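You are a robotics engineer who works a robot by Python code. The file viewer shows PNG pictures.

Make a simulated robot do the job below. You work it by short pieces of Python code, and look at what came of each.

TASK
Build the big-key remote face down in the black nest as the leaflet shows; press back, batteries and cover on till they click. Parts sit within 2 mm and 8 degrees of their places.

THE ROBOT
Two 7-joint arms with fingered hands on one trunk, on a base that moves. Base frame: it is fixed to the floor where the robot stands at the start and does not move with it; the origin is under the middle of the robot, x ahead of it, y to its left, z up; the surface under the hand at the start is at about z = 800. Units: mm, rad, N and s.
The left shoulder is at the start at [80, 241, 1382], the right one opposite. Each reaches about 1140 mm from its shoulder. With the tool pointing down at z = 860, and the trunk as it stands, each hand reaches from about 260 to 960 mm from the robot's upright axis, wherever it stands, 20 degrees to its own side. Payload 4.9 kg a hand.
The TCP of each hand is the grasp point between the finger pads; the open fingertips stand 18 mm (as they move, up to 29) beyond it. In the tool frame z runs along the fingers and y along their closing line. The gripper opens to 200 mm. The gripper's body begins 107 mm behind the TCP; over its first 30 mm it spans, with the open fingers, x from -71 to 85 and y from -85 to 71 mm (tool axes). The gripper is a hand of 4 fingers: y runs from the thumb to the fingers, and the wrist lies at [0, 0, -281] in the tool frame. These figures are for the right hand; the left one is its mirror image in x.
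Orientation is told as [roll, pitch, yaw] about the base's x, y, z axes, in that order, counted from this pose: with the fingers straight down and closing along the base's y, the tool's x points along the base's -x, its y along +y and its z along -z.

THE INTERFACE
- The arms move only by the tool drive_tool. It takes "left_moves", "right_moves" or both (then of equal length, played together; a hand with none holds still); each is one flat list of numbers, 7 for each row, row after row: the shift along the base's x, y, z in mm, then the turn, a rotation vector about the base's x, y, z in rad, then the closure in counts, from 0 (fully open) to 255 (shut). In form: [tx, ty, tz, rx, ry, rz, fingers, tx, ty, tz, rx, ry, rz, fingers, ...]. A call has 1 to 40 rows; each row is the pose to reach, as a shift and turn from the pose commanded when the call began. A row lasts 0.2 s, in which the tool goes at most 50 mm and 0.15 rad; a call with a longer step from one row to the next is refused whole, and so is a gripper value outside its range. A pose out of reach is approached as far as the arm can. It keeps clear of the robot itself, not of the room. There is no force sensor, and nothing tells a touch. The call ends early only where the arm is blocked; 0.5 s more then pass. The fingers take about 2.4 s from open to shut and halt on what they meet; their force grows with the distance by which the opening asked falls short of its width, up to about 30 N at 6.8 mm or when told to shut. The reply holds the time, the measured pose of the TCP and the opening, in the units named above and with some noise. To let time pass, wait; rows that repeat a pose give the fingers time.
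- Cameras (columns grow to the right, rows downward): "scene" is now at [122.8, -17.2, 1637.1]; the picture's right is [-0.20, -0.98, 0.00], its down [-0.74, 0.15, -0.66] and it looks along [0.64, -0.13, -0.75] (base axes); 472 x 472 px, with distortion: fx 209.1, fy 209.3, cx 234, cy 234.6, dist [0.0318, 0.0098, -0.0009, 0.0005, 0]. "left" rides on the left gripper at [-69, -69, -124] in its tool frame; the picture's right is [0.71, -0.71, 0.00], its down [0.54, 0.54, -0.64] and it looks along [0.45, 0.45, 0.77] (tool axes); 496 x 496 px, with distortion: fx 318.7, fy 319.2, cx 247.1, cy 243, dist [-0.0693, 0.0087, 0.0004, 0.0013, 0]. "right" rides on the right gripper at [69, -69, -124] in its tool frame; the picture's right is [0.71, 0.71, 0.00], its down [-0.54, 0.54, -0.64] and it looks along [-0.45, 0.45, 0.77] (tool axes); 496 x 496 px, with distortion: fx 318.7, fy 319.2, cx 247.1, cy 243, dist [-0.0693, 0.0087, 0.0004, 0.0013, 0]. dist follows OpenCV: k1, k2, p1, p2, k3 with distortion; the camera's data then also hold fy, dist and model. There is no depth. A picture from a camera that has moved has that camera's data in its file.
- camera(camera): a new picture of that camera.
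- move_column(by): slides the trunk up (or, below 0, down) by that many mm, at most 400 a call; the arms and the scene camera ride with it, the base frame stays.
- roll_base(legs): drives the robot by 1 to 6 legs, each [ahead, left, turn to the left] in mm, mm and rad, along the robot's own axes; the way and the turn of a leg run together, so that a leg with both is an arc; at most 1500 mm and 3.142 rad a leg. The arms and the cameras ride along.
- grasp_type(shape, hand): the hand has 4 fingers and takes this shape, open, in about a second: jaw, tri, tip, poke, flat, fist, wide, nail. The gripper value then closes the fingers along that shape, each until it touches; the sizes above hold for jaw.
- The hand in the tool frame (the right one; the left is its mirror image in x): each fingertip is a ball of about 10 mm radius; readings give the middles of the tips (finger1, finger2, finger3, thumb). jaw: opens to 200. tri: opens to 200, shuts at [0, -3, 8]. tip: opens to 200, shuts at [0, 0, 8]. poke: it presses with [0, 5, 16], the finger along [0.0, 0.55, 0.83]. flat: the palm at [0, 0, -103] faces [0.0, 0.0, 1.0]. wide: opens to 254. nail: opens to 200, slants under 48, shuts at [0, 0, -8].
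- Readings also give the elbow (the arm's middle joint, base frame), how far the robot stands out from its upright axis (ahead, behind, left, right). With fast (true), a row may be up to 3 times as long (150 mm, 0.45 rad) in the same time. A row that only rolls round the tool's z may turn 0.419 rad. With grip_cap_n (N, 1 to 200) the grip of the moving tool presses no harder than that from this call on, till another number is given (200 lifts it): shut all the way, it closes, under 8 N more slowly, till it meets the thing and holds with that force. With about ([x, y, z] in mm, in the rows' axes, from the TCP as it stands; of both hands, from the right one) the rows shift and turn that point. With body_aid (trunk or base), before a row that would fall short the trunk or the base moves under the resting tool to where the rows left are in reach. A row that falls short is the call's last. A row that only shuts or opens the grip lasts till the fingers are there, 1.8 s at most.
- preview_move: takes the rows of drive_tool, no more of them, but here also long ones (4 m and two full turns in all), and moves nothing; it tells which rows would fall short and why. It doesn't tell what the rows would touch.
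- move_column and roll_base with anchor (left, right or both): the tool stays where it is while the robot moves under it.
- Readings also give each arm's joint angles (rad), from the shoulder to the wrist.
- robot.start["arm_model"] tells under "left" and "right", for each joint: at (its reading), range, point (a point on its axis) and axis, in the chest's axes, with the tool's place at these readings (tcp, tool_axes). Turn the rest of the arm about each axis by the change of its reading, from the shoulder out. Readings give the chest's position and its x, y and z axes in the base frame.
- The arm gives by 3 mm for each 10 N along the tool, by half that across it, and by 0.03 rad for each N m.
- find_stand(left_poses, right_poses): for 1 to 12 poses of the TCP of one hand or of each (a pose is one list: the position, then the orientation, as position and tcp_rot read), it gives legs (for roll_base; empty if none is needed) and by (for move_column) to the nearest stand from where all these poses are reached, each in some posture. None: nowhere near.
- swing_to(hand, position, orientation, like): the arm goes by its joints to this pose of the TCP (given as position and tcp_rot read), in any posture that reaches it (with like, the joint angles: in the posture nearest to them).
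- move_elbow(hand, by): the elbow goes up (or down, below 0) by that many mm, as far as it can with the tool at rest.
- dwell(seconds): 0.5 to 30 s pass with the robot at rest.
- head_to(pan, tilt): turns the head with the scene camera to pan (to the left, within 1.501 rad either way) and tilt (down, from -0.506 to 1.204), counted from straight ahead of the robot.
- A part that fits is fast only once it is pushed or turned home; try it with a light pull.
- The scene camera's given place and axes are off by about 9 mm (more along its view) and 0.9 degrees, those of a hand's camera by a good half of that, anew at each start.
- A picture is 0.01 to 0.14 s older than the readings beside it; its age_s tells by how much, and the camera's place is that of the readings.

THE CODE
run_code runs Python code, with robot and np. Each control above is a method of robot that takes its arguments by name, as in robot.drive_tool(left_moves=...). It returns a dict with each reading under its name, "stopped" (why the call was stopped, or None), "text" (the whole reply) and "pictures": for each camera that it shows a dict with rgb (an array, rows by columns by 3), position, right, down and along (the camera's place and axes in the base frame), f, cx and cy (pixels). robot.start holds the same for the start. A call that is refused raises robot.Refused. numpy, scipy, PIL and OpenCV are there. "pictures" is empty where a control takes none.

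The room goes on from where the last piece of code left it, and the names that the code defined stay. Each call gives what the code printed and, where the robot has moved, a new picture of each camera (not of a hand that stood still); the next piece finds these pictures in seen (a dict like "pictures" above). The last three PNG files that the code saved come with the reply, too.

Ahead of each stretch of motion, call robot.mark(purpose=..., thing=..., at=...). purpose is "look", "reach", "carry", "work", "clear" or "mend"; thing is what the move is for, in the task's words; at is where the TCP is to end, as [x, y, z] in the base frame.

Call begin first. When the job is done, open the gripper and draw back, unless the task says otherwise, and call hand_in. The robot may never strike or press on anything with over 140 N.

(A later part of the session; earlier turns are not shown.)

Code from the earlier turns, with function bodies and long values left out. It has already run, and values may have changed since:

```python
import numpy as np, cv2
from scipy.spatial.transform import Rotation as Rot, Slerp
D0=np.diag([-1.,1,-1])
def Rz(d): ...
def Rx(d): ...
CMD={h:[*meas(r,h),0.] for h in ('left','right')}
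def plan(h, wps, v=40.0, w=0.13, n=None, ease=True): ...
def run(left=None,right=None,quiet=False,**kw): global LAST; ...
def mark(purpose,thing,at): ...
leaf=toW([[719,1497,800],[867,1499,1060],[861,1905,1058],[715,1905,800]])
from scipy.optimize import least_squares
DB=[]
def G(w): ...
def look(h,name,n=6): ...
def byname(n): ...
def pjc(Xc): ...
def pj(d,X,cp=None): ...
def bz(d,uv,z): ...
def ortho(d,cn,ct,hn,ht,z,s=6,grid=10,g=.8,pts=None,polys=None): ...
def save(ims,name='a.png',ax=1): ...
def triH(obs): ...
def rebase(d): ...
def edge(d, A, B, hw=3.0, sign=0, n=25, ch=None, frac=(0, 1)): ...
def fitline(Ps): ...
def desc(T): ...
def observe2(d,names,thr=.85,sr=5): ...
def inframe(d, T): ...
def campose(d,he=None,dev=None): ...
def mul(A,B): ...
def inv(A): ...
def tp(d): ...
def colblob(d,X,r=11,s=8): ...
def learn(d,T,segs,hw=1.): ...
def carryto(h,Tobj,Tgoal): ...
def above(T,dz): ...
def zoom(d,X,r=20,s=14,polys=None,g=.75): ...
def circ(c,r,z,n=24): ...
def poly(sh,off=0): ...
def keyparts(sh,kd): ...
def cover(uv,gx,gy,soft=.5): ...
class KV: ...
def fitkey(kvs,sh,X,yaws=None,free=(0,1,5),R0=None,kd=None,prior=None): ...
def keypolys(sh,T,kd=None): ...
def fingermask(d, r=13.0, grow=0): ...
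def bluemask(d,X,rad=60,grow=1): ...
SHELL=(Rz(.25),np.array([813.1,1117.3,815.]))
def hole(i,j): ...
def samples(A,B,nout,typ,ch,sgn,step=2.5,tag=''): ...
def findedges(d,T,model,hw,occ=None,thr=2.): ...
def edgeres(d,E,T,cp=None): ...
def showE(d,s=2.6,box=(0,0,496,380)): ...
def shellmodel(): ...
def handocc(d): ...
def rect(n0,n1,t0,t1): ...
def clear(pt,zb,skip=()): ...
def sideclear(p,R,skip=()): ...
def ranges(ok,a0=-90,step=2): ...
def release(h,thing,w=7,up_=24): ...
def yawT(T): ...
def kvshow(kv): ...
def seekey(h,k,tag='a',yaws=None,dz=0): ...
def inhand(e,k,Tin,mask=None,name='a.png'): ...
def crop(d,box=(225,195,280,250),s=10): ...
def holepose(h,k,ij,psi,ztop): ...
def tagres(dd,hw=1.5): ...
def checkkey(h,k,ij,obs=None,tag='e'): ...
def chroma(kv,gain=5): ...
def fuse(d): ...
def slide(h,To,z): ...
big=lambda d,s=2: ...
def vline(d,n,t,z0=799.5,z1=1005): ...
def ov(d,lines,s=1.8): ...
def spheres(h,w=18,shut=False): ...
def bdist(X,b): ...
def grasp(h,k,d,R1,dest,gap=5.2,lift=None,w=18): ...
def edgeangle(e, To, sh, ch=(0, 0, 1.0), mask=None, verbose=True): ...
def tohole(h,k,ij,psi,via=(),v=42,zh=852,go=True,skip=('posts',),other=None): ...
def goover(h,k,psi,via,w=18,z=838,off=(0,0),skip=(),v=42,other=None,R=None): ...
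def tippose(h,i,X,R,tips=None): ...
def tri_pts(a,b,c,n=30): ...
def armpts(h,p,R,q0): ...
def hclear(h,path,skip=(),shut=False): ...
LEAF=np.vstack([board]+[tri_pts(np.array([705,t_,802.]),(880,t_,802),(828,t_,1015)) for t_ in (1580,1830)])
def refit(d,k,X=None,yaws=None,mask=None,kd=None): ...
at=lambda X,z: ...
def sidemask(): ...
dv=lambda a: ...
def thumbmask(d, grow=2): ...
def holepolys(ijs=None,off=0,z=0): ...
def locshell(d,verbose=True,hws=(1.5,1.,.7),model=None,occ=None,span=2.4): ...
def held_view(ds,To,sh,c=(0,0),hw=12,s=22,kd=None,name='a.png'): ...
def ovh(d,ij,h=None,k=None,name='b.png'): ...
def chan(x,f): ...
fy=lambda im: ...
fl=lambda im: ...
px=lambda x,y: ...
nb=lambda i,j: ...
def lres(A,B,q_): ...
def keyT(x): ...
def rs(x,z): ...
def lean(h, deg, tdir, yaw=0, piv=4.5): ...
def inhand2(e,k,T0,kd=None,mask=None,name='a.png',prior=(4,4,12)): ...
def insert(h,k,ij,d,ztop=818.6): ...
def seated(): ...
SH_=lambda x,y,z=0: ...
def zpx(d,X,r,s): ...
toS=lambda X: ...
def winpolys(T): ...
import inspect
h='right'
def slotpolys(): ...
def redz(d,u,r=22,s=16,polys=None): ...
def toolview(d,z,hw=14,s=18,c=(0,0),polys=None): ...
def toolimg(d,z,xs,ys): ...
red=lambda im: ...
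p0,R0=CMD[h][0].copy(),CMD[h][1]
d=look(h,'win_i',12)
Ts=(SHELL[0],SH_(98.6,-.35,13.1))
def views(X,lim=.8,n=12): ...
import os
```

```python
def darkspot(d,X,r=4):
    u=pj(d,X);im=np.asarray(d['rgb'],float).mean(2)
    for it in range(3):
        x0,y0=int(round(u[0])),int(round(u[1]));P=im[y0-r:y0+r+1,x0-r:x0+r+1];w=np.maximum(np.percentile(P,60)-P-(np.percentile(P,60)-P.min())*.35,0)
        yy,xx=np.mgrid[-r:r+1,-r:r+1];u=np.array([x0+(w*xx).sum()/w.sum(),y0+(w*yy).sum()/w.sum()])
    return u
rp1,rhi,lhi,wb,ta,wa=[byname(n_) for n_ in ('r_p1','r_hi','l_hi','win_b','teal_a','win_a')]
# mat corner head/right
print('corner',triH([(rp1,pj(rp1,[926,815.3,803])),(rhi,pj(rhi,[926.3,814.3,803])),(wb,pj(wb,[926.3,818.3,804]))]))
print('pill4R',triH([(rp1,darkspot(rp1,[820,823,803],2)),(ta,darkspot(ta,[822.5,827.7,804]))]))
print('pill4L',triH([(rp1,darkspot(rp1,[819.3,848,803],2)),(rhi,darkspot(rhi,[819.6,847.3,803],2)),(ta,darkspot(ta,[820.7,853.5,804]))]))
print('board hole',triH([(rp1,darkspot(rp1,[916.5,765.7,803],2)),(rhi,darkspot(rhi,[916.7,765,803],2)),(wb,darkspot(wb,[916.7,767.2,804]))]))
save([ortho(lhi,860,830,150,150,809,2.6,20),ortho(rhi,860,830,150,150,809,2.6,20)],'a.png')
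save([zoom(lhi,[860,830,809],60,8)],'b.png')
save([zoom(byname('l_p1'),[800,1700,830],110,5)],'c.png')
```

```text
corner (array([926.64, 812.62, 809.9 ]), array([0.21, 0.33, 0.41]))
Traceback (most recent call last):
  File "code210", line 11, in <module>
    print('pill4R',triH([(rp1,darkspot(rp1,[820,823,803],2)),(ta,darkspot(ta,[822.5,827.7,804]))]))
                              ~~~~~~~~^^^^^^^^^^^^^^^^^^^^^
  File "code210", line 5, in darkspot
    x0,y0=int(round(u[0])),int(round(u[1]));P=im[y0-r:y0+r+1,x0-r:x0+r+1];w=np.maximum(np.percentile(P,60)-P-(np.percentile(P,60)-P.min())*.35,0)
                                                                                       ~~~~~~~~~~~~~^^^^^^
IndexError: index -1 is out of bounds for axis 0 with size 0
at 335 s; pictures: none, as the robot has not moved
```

```python
print('pill4L',triH([(rp1,darkspot(rp1,[819.3,848,803],2)),(rhi,darkspot(rhi,[819.6,847.3,803],2)),(ta,pj(ta,[820.7,853.5,804]))]))
print('board hole',triH([(rp1,darkspot(rp1,[916.5,765.7,803],2)),(rhi,darkspot(rhi,[916.7,765,803],2)),(wb,darkspot(wb,[916.7,767.2,804]))]))
save([ortho(lhi,860,830,150,150,809,2.6,20),ortho(rhi,860,830,150,150,809,2.6,20)],'a.png')
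save([zoom(lhi,[860,830,809],60,8)],'b.png')
save([zoom(byname('l_p1'),[800,1700,830],110,5)],'c.png')
```

```text
pill4L (array([821.66, 845.15, 809.81]), array([0.09, 0.06, 0.15]))
board hole (array([917.14, 764.56, 807.76]), array([0.15, 0.17, 0.3 ]))
at 335 s; pictures: a.png, b.png, c.png
```

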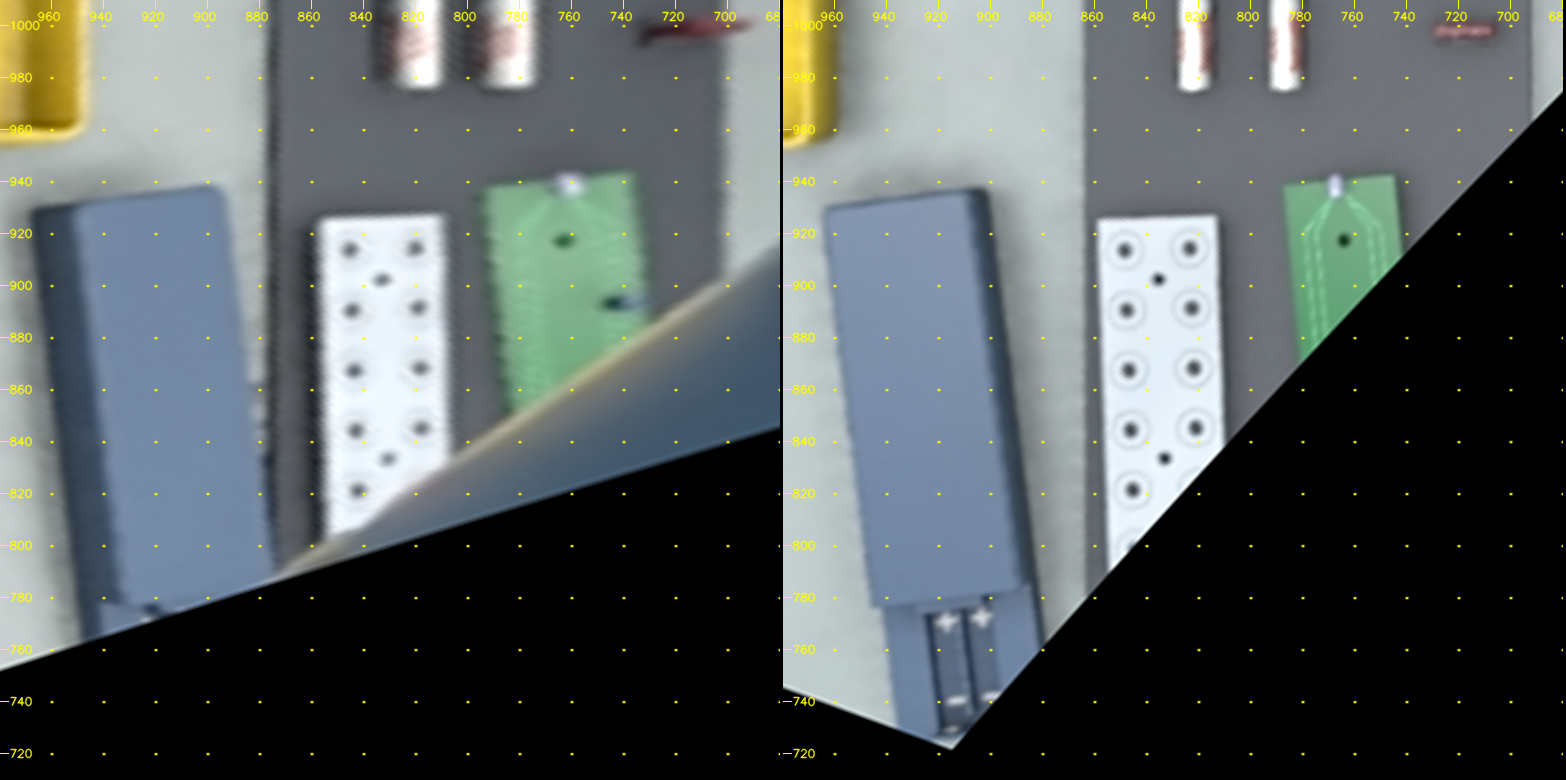

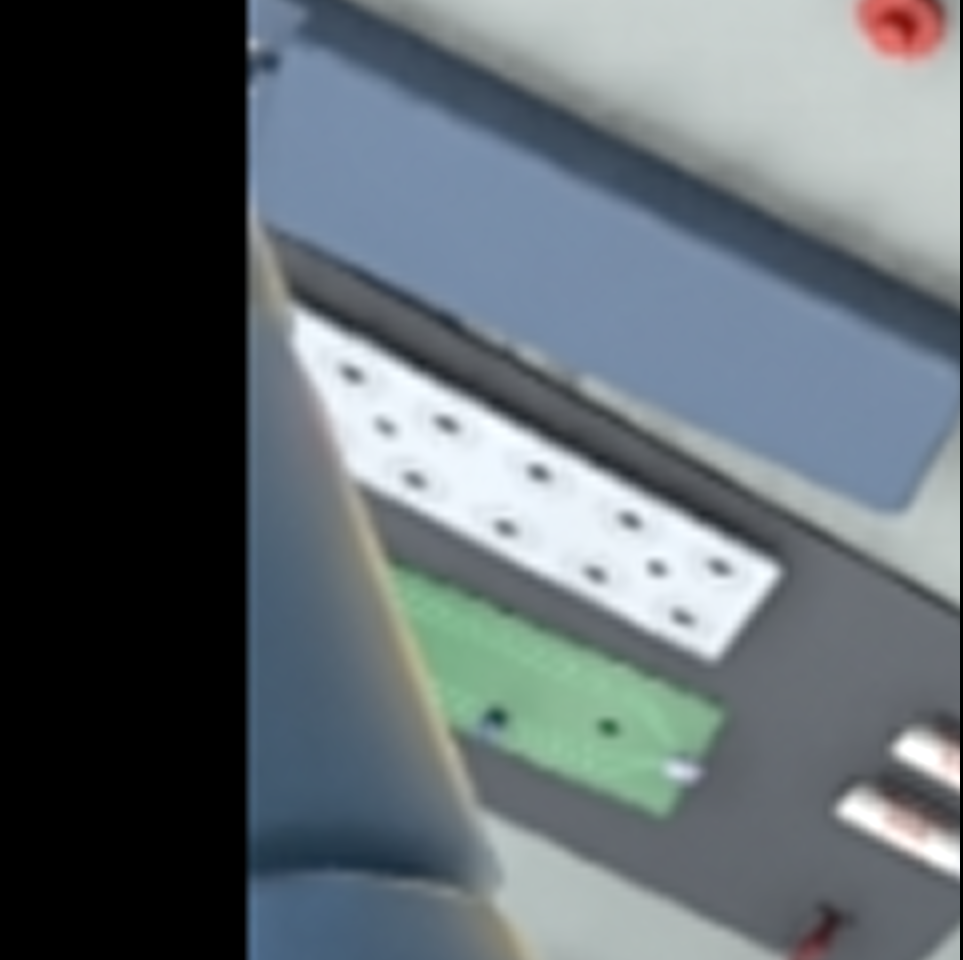

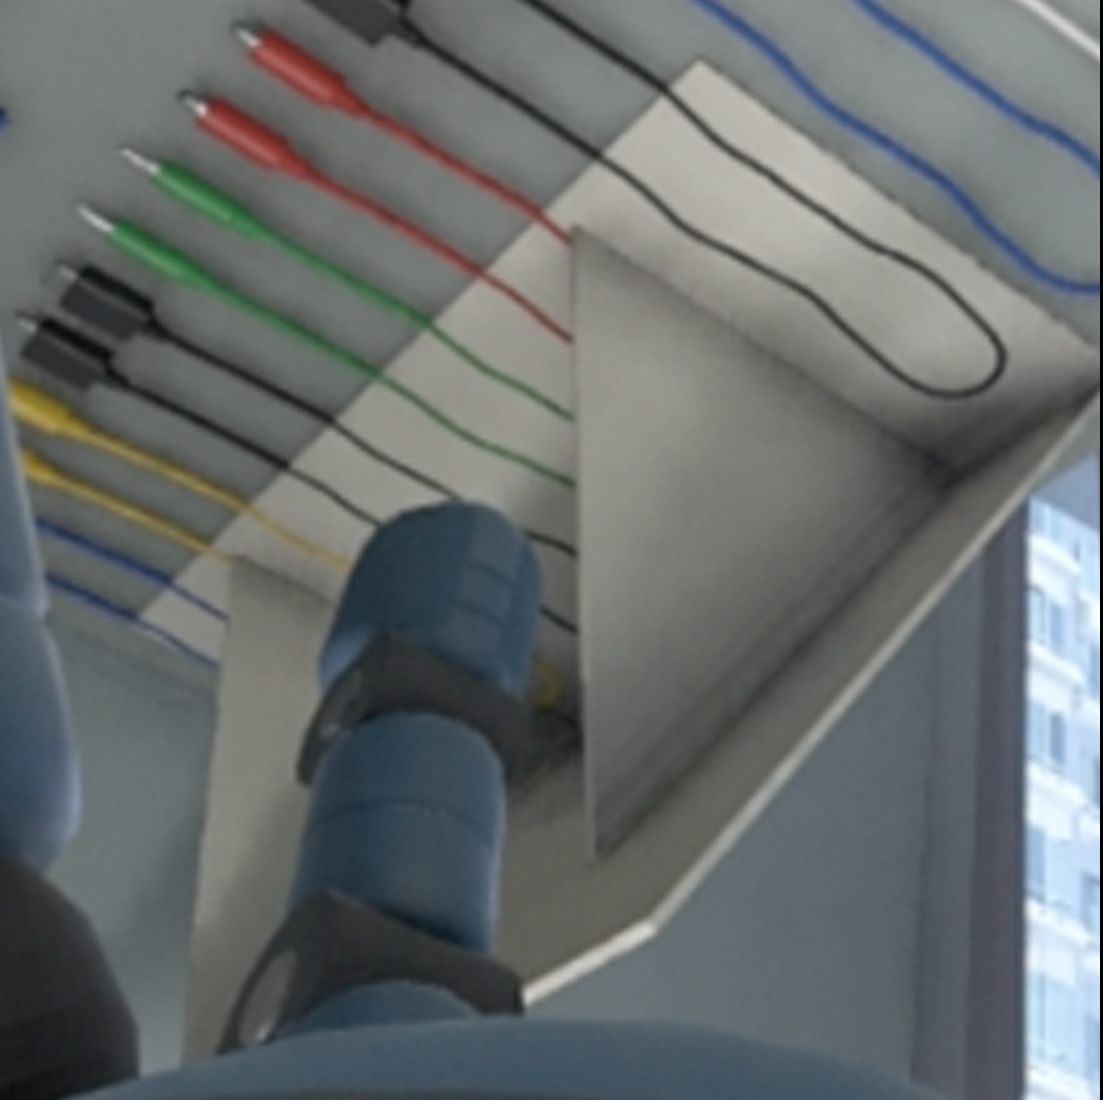

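```python
save([zoom(ta,[825,815,808],35,10,g=.6),zoom(wb,[920,815,808],35,10,g=.6)],'a.png')
for d in DB[:45]:
    if 'tips' in d: print(d['name'],d['w'],d['tips'][[1,3]].round(0).tolist(),d['p'].round(0))
wi=byname('win_i')
def planeview(d,y0,y1,z0,z1,s=7,x=0):
    ys=np.arange(y0,y1,1/s);zs=np.arange(z1,z0,-1/s);im=toolimg(d,zs[:,None],x,ys[None,:]);im=np.ascontiguousarray((np.clip(im/np.percentile(im,99.5),0,1)**.7*255).astype(np.uint8))
    for y in range(int(np.ceil(y0/10)*10),int(y1),10):
        cv2.putText(im,str(y),(int((y-y0)*s)-8,12),0,.4,(255,255,0),1,16)
        for z in range(int(np.ceil(z0/10)*10),int(z1),10): cv2.circle(im,(int((y-y0)*s),int((z1-z)*s)),1,(255,255,0),-1);cv2.putText(im,str(z),(0,int((z1-z)*s)+4),0,.4,(255,255,0),1,16)
    return im
save([planeview(wi,-110,110,-20,70,6)],'b.png')
save([zoom(byname('r_start'),[860,830,809],70,7)],'c.png')
```

```text
r_hi 199.5 [[-0.0, 109.0, 8.0], [0.0, -110.0, 8.0]] [1047.  733. 1221.]
r_shell_hi 199.5 [[-0.0, 109.0, 8.0], [0.0, -110.0, 8.0]] [ 788.  530. 1075.]
l_hi 58.0 [[0.0, 39.0, 1.0], [-0.0, -41.0, 0.0]] [ 939. 1359. 1122.]
r_shell 199.5 [[-0.0, 109.0, 8.0], [0.0, -110.0, 8.0]] [787. 530. 947.]
l_wait 59.2 [[0.0, 40.0, 0.0], [0.0, -39.0, 0.0]] [ 935. 1358.  992.]
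r_sh2 71.0 [[0.0, 39.0, 6.0], [-0.0, -46.0, 7.0]] [782. 528. 837.]
r_sh3 71.9 [[0.0, 46.0, 8.0], [-1.0, -46.0, 8.0]] [732. 445. 837.]
r_sh4 69.2 [[-1.0, 44.0, 8.0], [-0.0, -44.0, 8.0]] [732. 444. 821.]
r_sh5 57.9 [[0.0, 33.0, 5.0], [-0.0, -34.0, 6.0]] [730. 446. 819.]
r_sh6 48.5 [[-0.0, 31.0, 7.0], [0.0, -32.0, 7.0]] [732. 445. 833.]
r_sh7 66.7 [[0.0, 39.0, 4.0], [-0.0, -41.0, 4.0]] [730. 445. 820.]
r_sh8 64.8 [[0.0, 42.0, 3.0], [0.0, -42.0, 3.0]] [731. 444. 815.]
r_sh9 52.1 [[0.0, 33.0, -6.0], [-0.0, -35.0, -4.0]] [731. 446. 809.]
r_sh10 68.3 [[-0.0, 44.0, 8.0], [-0.0, -44.0, 8.0]] [730. 438. 822.]
r_sh11 68.2 [[-0.0, 43.0, 7.0], [-0.0, -44.0, 8.0]] [730. 438. 820.]
r_sh12 25.3 [[0.0, 21.0, 8.0], [-0.0, -22.0, 8.0]] [729. 437. 838.]
r_sh13 0.4 [[0.0, 8.0, 7.0], [0.0, -8.0, 6.0]] [730. 435. 824.]
r_sh14 0.7 [[0.0, 6.0, 6.0], [-0.0, -6.0, 6.0]] [729. 434. 842.]
r_sh15 18.2 [[1.0, 19.0, -8.0], [-0.0, -19.0, -8.0]] [729. 433. 816.]
r_sh16 18.2 [[1.0, 19.0, -8.0], [-0.0, -19.0, -8.0]] [719. 434. 805.]
r_sh17 0.9 [[-0.0, 10.0, -9.0], [0.0, -9.0, -9.0]] [719. 434. 804.]
r_sh18 0.8 [[-0.0, 8.0, -8.0], [0.0, -9.0, -9.0]] [721. 433. 825.]
r_n1 0.8 [[-0.0, 8.0, -8.0], [0.0, -9.0, -9.0]] [ 813. 1116.  880.]
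l_n1 59.2 [[0.0, 40.0, 0.0], [0.0, -39.0, 0.0]] [ 937. 1359.  988.]
r_n2 0.8 [[-0.0, 8.0, -8.0], [0.0, -9.0, -9.0]] [ 813. 1116.  828.]
l_n2 59.2 [[0.0, 40.0, 0.0], [0.0, -39.0, 0.0]] [ 937. 1359.  988.]
r_n3 0.9 [[-0.0, 8.0, -8.0], [-0.0, -8.0, -9.0]] [ 813. 1117.  818.]
r_red1 23.4 [[0.0, 21.0, -8.0], [-0.0, -22.0, -8.0]] [ 880. 1018.  848.]
l_n4 59.2 [[0.0, 40.0, 0.0], [0.0, -39.0, 0.0]] [ 937. 1359.  988.]
r_red2 17.9 [[-0.0, 19.0, -8.0], [0.0, -19.0, -8.0]] [ 873. 1028.  818.]
r_red3 1.2 [[1.0, 10.0, -8.0], [-0.0, -10.0, -8.0]] [ 873. 1029.  812.]
r_red4 0.6 [[1.0, 10.0, -8.0], [-0.0, -10.0, -8.0]] [ 874. 1028.  838.]
l_red4 59.2 [[0.0, 40.0, 0.0], [0.0, -39.0, 0.0]] [ 937. 1359.  988.]
r_red5 0.6 [[1.0, 10.0, -8.0], [-0.0, -10.0, -8.0]] [ 893. 1129.  832.]
l_red5 59.2 [[0.0, 40.0, 0.0], [0.0, -39.0, 0.0]] [ 937. 1359.  988.]
r_red6 0.4 [[0.0, 11.0, -7.0], [-0.0, -10.0, -8.0]] [ 894. 1130.  824.]
l_red6 59.2 [[0.0, 40.0, 0.0], [0.0, -39.0, 0.0]] [ 937. 1359.  989.]
r_red7 6.1 [[-1.0, 15.0, -7.0], [0.0, -13.0, -8.0]] [ 893. 1129.  849.]
l_red7 59.2 [[0.0, 40.0, 0.0], [0.0, -39.0, 0.0]] [ 937. 1359.  988.]
blue_a 16.9 [[0.0, 19.0, -8.0], [0.0, -19.0, -8.0]] [709. 727. 837.]
at 335 s; pictures: a.png, b.png, c.png
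```

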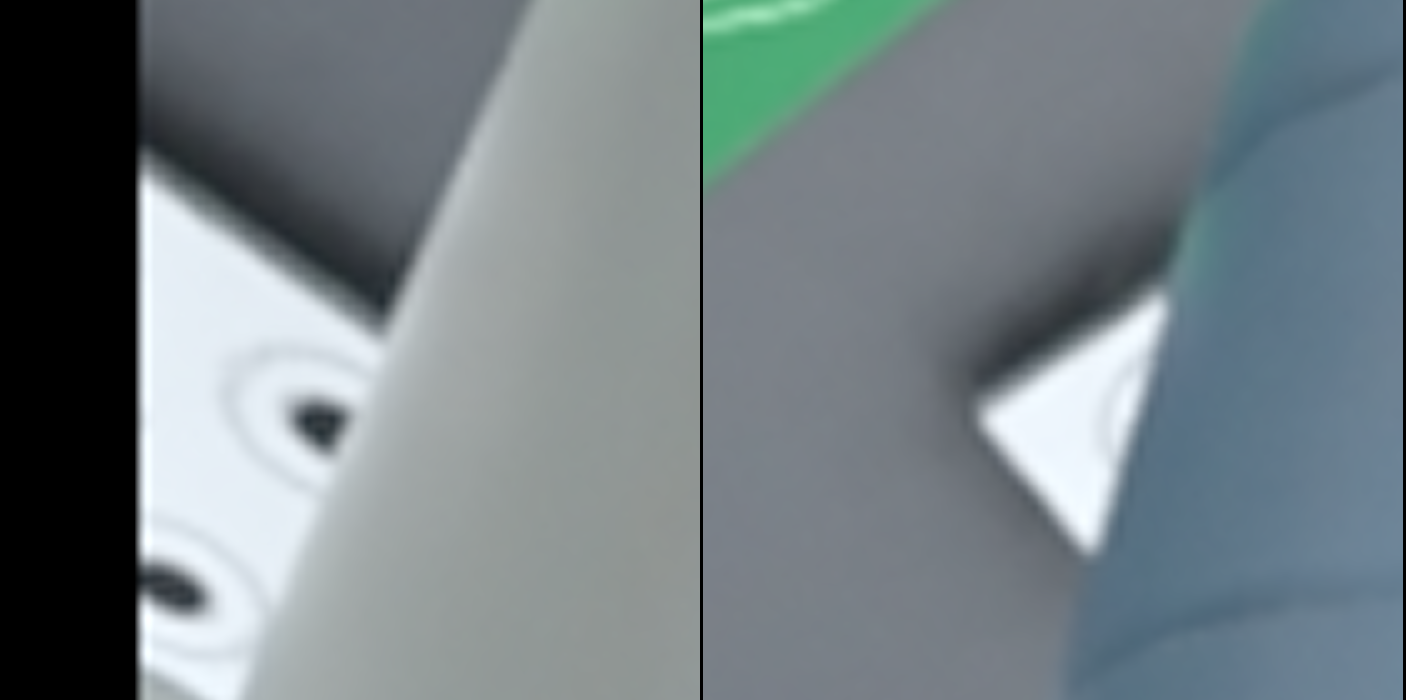

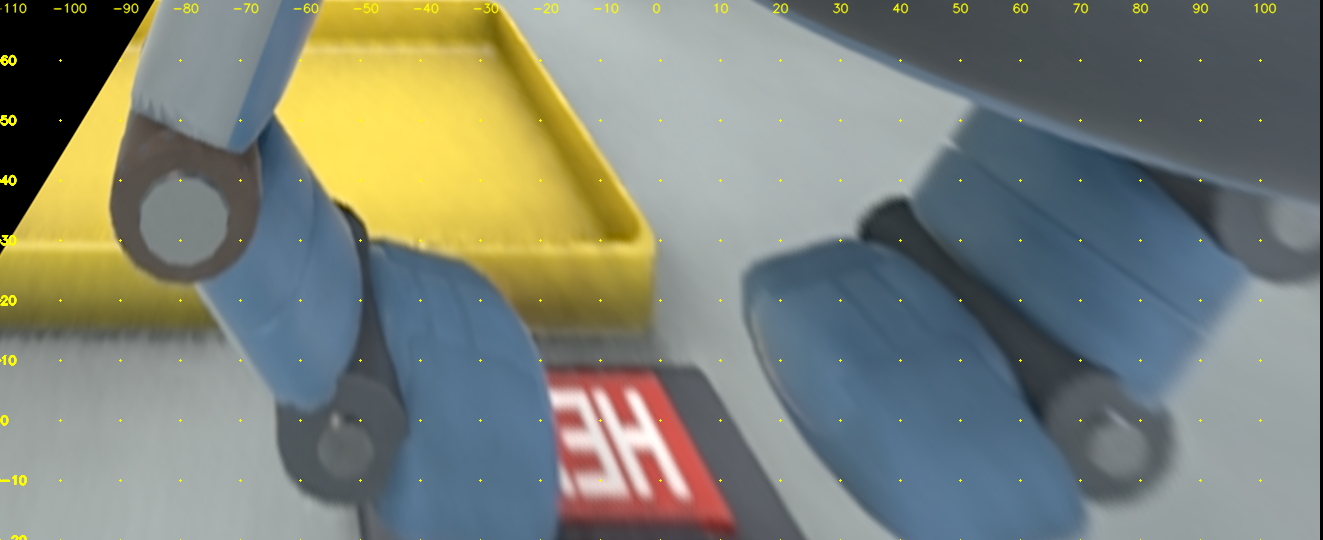

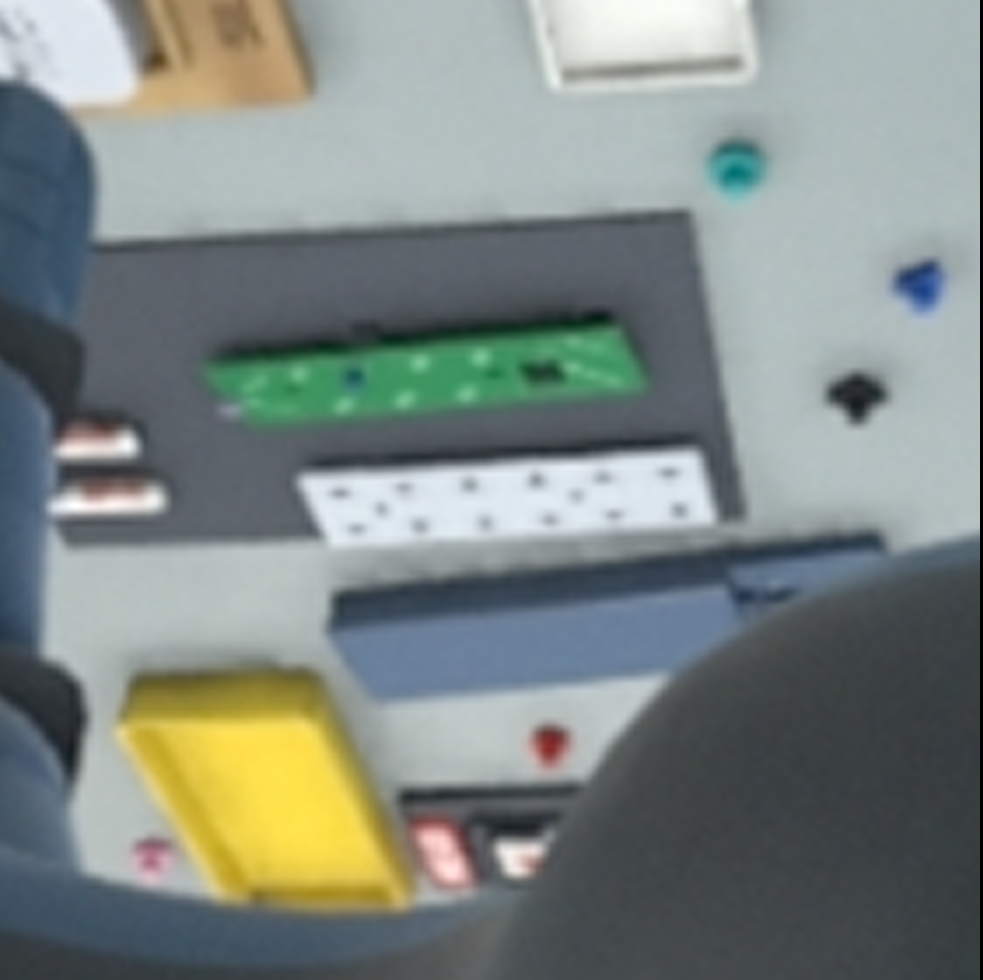

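```python
h='right'
MAT=(Rz(1.9),np.array([833.4,833.0,809.8]))   # origin: middle hole, top face
MD=dict(x0=-46.5,x1=93.5,hw=22.75,th=1.7)
def platepolys(T,D,pills=True,hr=2.3):
    P=[np.array([[D['x0'],-D['hw'],0],[D['x1'],-D['hw'],0],[D['x1'],D['hw'],0],[D['x0'],D['hw'],0]])]
    an=np.linspace(0,2*np.pi,16,endpoint=False)
    for x in (0,69): P.append(np.c_[x+hr*np.cos(an),hr*np.sin(an),0*an])
    if pills:
        for x in np.arange(6)*23-34.5:
            for y in (-12.5,12.5): P.append(np.c_[x+2*np.cos(an),y+2*np.sin(an),0*an])
    return [p@T[0].T+T[1] for p in P]
Pg=MAT[1]+MAT[0]@[38,0,0];Rg=Rz(1.9)@Rx(2)@D0;print(Pg,Rg@[0,50,0])
mark('reach','mat',Pg-[0,0,1])
path=plan(h,[([900,1060,868],None,G(42)),([874,860,856],Rg,G(43)),(Pg+[0,0,22],Rg,G(43))],v=40)
print(len(path),hclear(h,path))
run(right=path,grip_cap_n=10)
m=look(h,'mat_a',10);fuse(m);print(desc(tp(m)),m['w'])
save([ov(m,[np.vstack([p,p[:1]]) for p in platepolys(MAT,MD)],2)],'a.png')
save([ortho(m,850,845,95,75,809.8,5.5,10,polys=platepolys(MAT,MD))],'b.png')
```

```text
[871.38 834.26 809.8 ] [-1.66 49.94  1.74]
9 {'tray': (45.6, 0), 'posts': (34.8, 0)}
right pos [871.41 835.11 831.9 ] err [0.03 0.85 0.1 ] rerr [-0.5  -0.3  -0.33] yaw 1.6 w 42.4 q [ 0.94  1.16 -1.94  2.03  1.04 -1.42 -0.39] elb [ 686.  455. 1188.]
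t 337.2 stopped None {"right joints allow a turn about the tool's z of": [4.014, -2.967]}
pos [871.76 835.06 831.19] roll 178.49 pitch 0.27 yaw -178.39 42.4
at 337 s; pictures: scene, right, a.png, b.png
```

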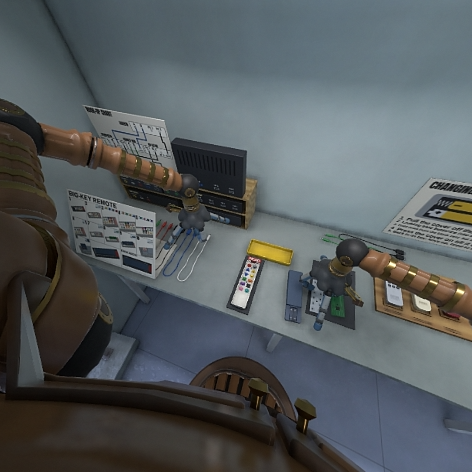

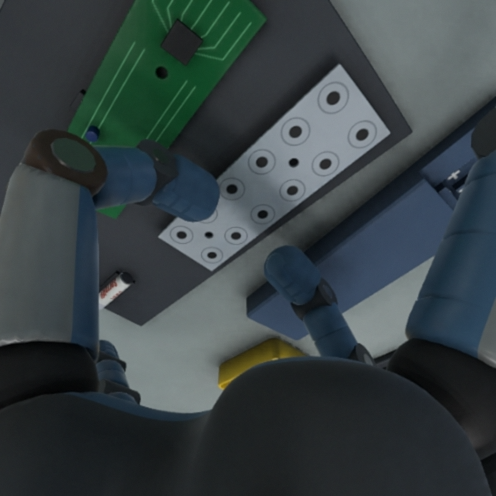

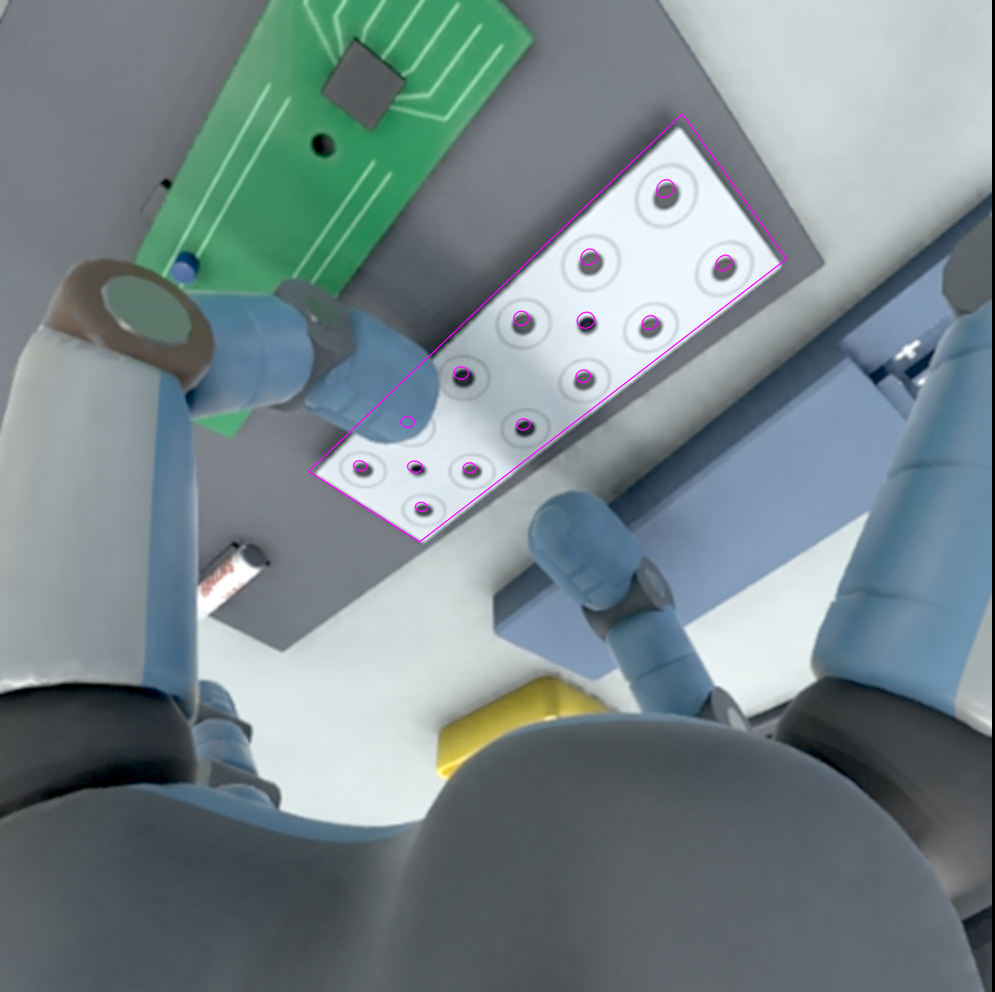

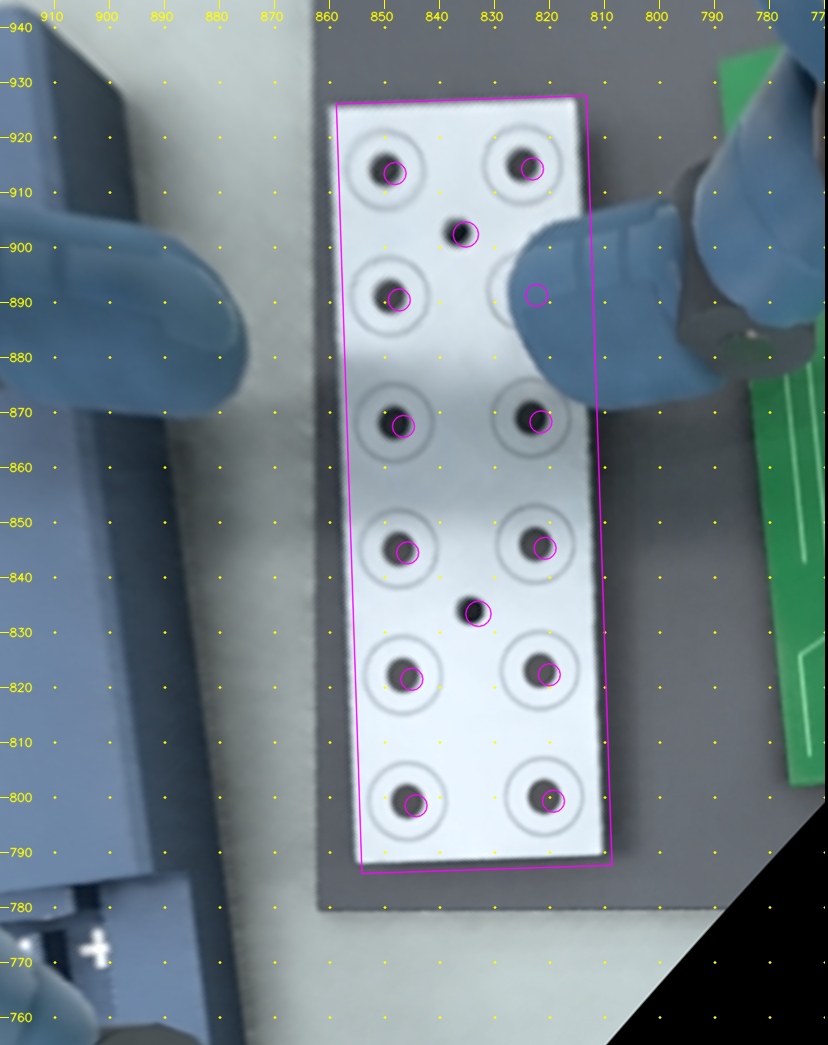

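```python
def planeimg(d,T,xs,ys,z=0.):
    X=np.stack(np.broadcast_arrays(xs,ys,z),-1)@T[0].T+T[1];uv=pj(d,X).astype(np.float32)
    return cv2.remap(np.asarray(d['rgb'],np.float32),uv[...,0],uv[...,1],cv2.INTER_CUBIC),uv
def spots(d,T,pts,r=4.5,occ=None):
    occ=handocc(d) if occ is None else occ;out=[];o=np.arange(-r,r+.01,.15)
    for P in pts:
        c=np.array(P[:2],float);ok=True
        for it in range(3):
            im,uv=planeimg(d,T,c[0]+o[:,None],c[1]+o[None,:])
            if uv.min()<1 or uv.max()>494 or occ[uv[...,1].astype(int),uv[...,0].astype(int)].mean()>.5: ok=False;break
            gI=im.mean(2);rr=np.hypot(o[:,None],o[None,:]);bg=np.median(gI[(rr>r-1)&(rr<r)]);fg=np.percentile(gI[rr<r],8)
            if bg-fg<.3*bg: ok=False;break
            w=np.clip((bg-gI)/(bg-fg)*2.5-.75,0,1)*(rr<r);c=c+[(w*o[:,None]).sum()/w.sum(),(w*o[None,:]).sum()/w.sum()]
        if ok: out.append((np.r_[P[:2],0.],pj(d,np.r_[c,0]@T[0].T+T[1]),2*np.sqrt(w.sum()*.15**2/np.pi)))
    return out
def pnp(d,T,obs,dof=6):
    P=np.array([o[0] for o in obs]);U=np.array([o[1] for o in obs])
    mk=lambda x:(Rot.from_rotvec(x[3:]*.01*([1,1,1] if dof==6 else [0,0,1])).as_matrix()@T[0],T[1]+x[:3])
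    def f(x): Tx=mk(x);return np.r_[(pj(d,P@Tx[0].T+Tx[1])-U).ravel(),x[3:5]*.01]
    s=least_squares(f,np.zeros(6),loss='soft_l1',f_scale=.2);return mk(s.x),np.abs(s.fun[:-2]).reshape(-1,2).max(1)
PILLS=[(x,y) for x in np.arange(6)*23-34.5 for y in (-12.5,12.5)]
def fitmat(d,T,dof=6,pts=None):
    for it in range(2):
        ob=spots(d,T,pts or PILLS);T,e=pnp(d,T,ob,dof)
    print(d['name'],len(ob),'res',e.round(2),desc(T));return T
M6=fitmat(m,MAT);M4=fitmat(m,MAT,4)
for P,u,dia in spots(m,M6,[(0,0),(69,0)]): print(P,bz(inframe(m,M6),u,0.),dia)
mi=inframe(m,M6)
for A,B,sg in (([-40,22.5,0],[88,22.5,0],-1),([-40,-22.5,0],[25,-22.5,0],1),([-45,-20,0],[-45,20,0],-1),([92,-20,0],[92,20,0],1)):
    print(fitline(edge(mi,A,B,2,sg)))
save([ortho(mi,20,45,70,45,z,8,10) for z in (7.2,-10.3)],'a.png')
```

```text
mat_a 11 res [0.   0.   0.02 0.02 0.09 0.04 0.08 0.04 0.02 0.01 0.03] pos [834.19 834.79 809.58] roll -0.20 pitch -0.02 yaw 1.96
mat_a 11 res [0.04 0.04 0.04 0.06 0.13 0.04 0.04 0.07 0.05 0.07 0.02] pos [834.19 834.79 809.57] roll 0.00 pitch 0.00 yaw 1.97
[0. 0. 0.] [-0.14 -0.25  0.  ] 5.043666
[69.  0.  0.] [68.63 -0.22  0.  ] 4.9097185
(array([21.82, 22.27]), np.float64(0.03068766814129831), np.float64(0.017091161121742783))
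(array([ -7.07, -22.73]), np.float64(-0.031215403186279876), np.float64(0.03897068208285292))
(array([-45.46,  -0.  ]), np.float64(90.00947919904254), np.float64(0.014995651864215387))
(array([92.2, -0. ]), np.float64(89.86526913818676), np.float64(0.023148837190677184))
at 337 s; pictures: a.png
```

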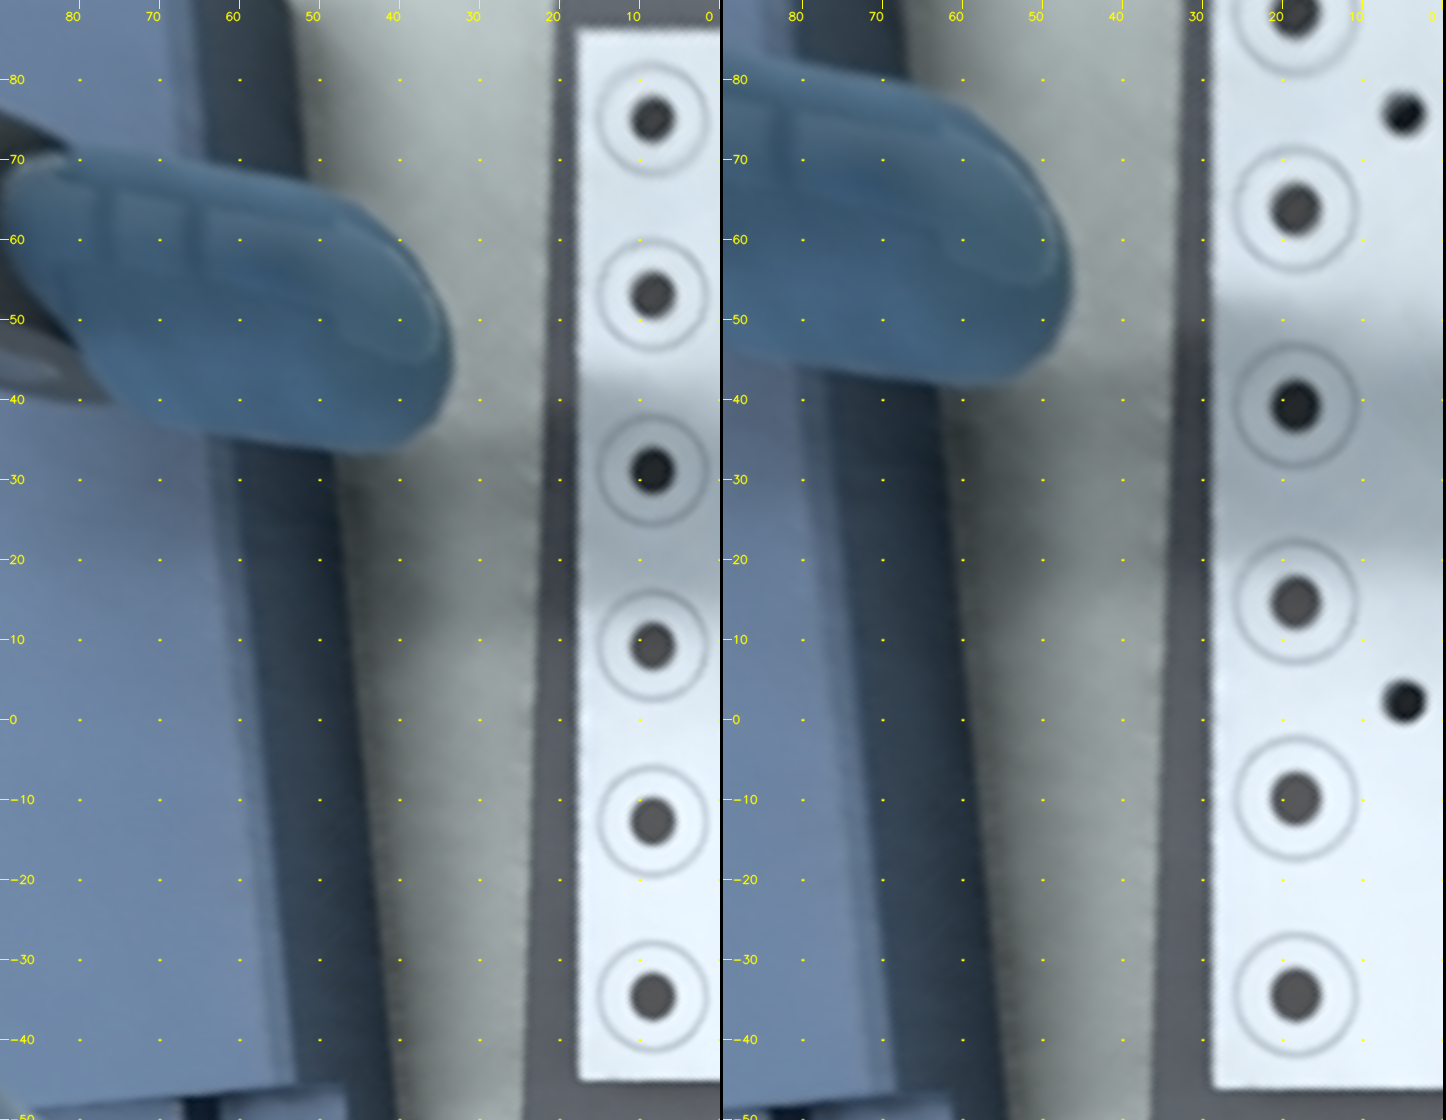

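```python
MD=dict(x0=-45.3,x1=92.4,hw=22.5,th=1.7);MAT=(M4[0],M4[1].copy())
rebase(m)
Pg=MAT[1]+MAT[0]@[38,0,0];Pg[2]=808.2;Pg[1]+=.1;Rg=Rz(1.97)@Rx(1.8)@D0
path=plan(h,[(Pg,Rg,G(42.5))],v=6)
run(right=path,grip_cap_n=10)
m2=look(h,'mat_a2',8);fuse(m2);M2=fitmat(m2,MAT);print(desc(mul(inv(tp(m2)),M2)))
Th=mul(inv(M2),(tp(m2)[0]@D0.T,tp(m2)[1]));print('hand in mat frame',desc(Th),m2['tips'])
```

```text
rebase right [871.76 835.06 831.19] shift [ 0.38  0.8  -0.61] [-0.48 -0.28 -0.29]
right pos [871.75 834.87 811.7 ] err [-0.42 -1.33  3.5 ] rerr [0.43 0.19 0.17] yaw 2.1 w 42.9 q [ 0.94  1.14 -1.97  1.99  1.02 -1.39 -0.42] elb [ 686.  463. 1176.]
t 338.7 stopped None {"right joints allow a turn about the tool's z of": [4.189, -2.967]}
mat_a2 12 res [0.03 0.03 0.04 0.03 0.01 0.07 0.05 0.08 0.05 0.02 0.02 0.03] pos [833.27 833.38 810.12] roll -0.03 pitch -0.01 yaw 1.96
pos [38.23 -0.46 -0.08] roll 177.69 pitch 0.11 yaw -179.86
hand in mat frame pos [38.23  0.56 -0.13] roll 2.31 pitch 0.10 yaw 0.14 [[ 144.6    0.   -12.7]
 [  -1.3   30.    -8.7]
 [-146.     0.6  -13.3]
 [   0.6  -30.9   -8. ]]
at 339 s; pictures: scene, right
```

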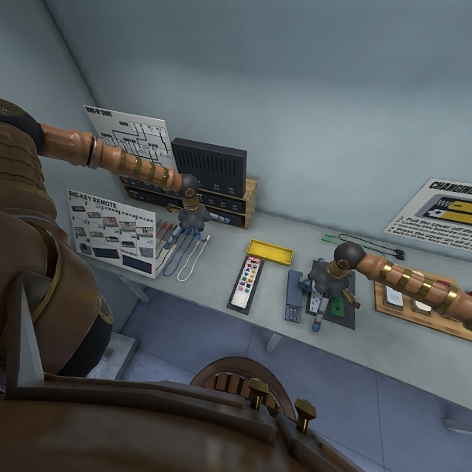

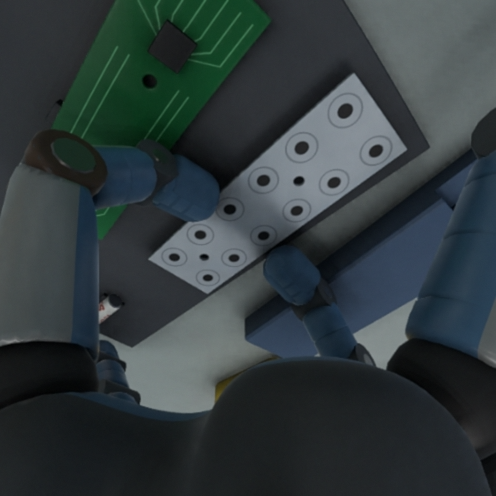

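```python
p0,R0=CMD[h][0].copy(),CMD[h][1];p=p0+[0,-.2,-.9];gm=G(31)
run(right=[(p,R0,G(42.5)),(p,R0,gm),(p,R0,gm),(p,R0,gm)],grip_cap_n=3)
m3=look(h,'mat_g',8);fuse(m3);M3=fitmat(m3,M2)
Th=mul(inv(M3),(tp(m3)[0]@D0.T,tp(m3)[1]));print('hand in mat frame',desc(Th),m3['tips'],m3['w'])
save([big(m3,2)],'a.png')
```

```text
right pos [871.49 834.39 809.9 ] err [-0.68 -1.61  2.6 ] rerr [ 0.38  0.07 -0.06] yaw 1.9 w 39.7 q [ 0.94  1.14 -1.97  1.99  1.02 -1.38 -0.42] elb [ 686.  463. 1176.]
t 340.2 stopped None {"right joints allow a turn about the tool's z of": [4.189, -2.967]}
mat_g 12 res [0.04 0.02 0.03 0.04 0.03 0.05 0.06 0.12 0.06 0.04 0.02 0.03] pos [833.06 833.52 810.41] roll 2.38 pitch 0.02 yaw 2.10
hand in mat frame pos [38.84 -0.41 -1.23] roll -0.16 pitch 0.16 yaw -0.10 [[ 135.9   -0.4   -4.7]
 [   0.2   29.    -8.7]
 [-133.3    0.    -3. ]
 [  -0.2  -28.5   -8. ]] 39.7
at 340 s; pictures: scene, a.png
```

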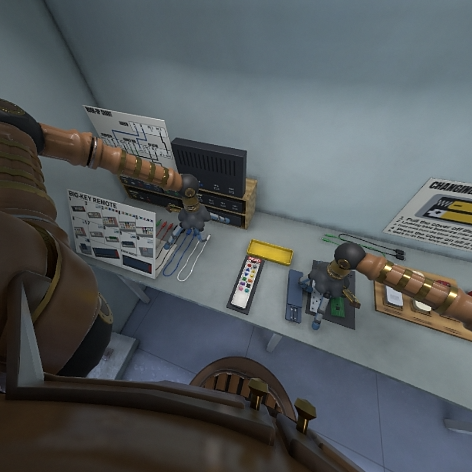

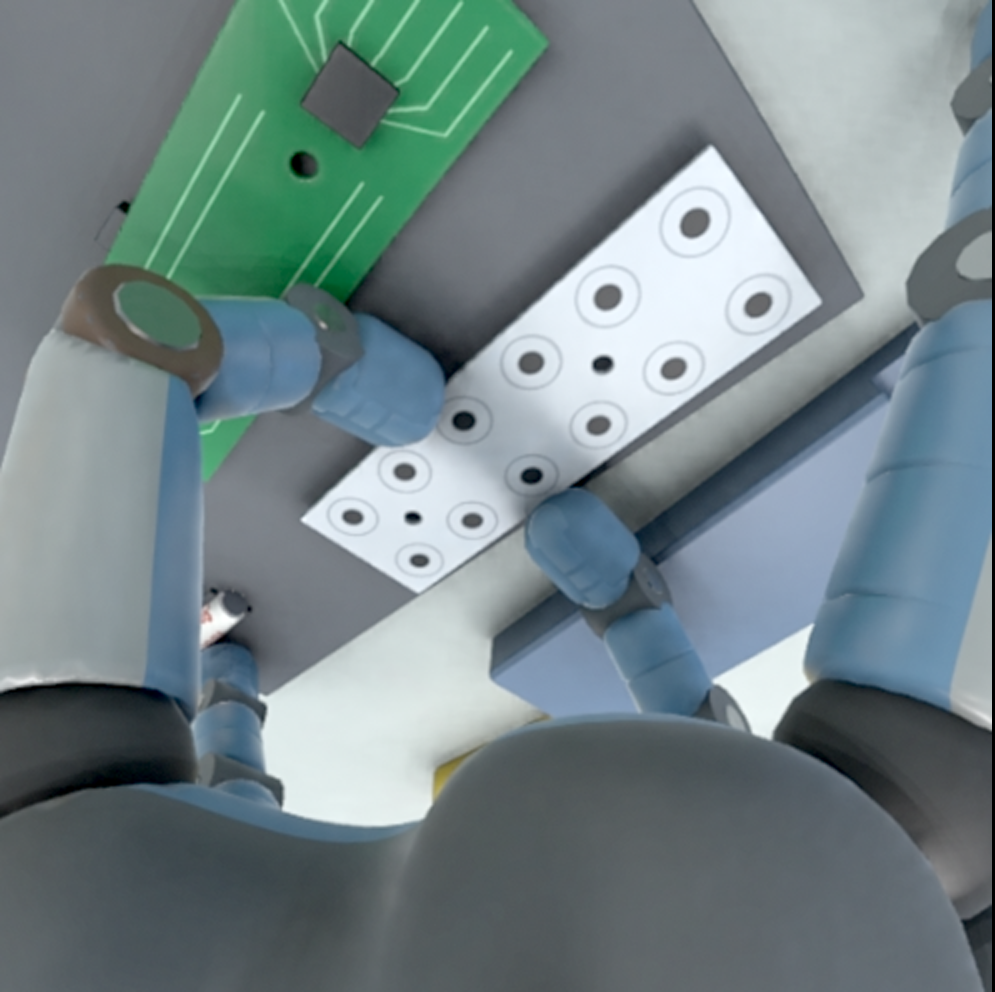

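```python
p0,R0=CMD[h][0].copy(),CMD[h][1];To=mul(inv(tp(m3)),M3)
mark('carry','mat',SH_(38.8,0,9))
run(right=[(p0+[0,0,dz],R0,gm) for dz in (2,8,16,24,32,38)],grip_cap_n=3)
m4=look(h,'mat_b',8);fuse(m4);M_=fitmat(m4,mul(tp(m4),To));To=mul(inv(tp(m4)),M_)
Th=mul(inv(M_),(tp(m4)[0]@D0.T,tp(m4)[1]));print('hand in mat frame',desc(Th),m4['tips'],m4['w'])
save([big(m4,2)],'a.png')
```

```text
right pos [872.11 834.91 847.2 ] err [-0.07 -1.09  1.9 ] rerr [0.08 0.17 0.06] yaw 2.0 w 37.7 q [ 0.93  1.18 -1.92  2.05  1.07 -1.43 -0.39] elb [ 691.  455. 1195.]
t 341.8 stopped None {"right joints allow a turn about the tool's z of": [3.84, -2.793]}
mat_b 12 res [0.04 0.04 0.02 0.04 0.02 0.04 0.03 0.08 0.03 0.03 0.03 0.03] pos [833.15 834.2  846.55] roll 1.08 pitch -0.04 yaw 2.12
hand in mat frame pos [38.83 -0.71 -0.49] roll 0.82 pitch 0.16 yaw -0.08 [[ 132.     0.    -2. ]
 [   0.4   28.8   -8.2]
 [-131.8   -0.5   -3.2]
 [   0.2  -27.9   -7.7]] 37.7
at 342 s; pictures: scene, right, a.png
```

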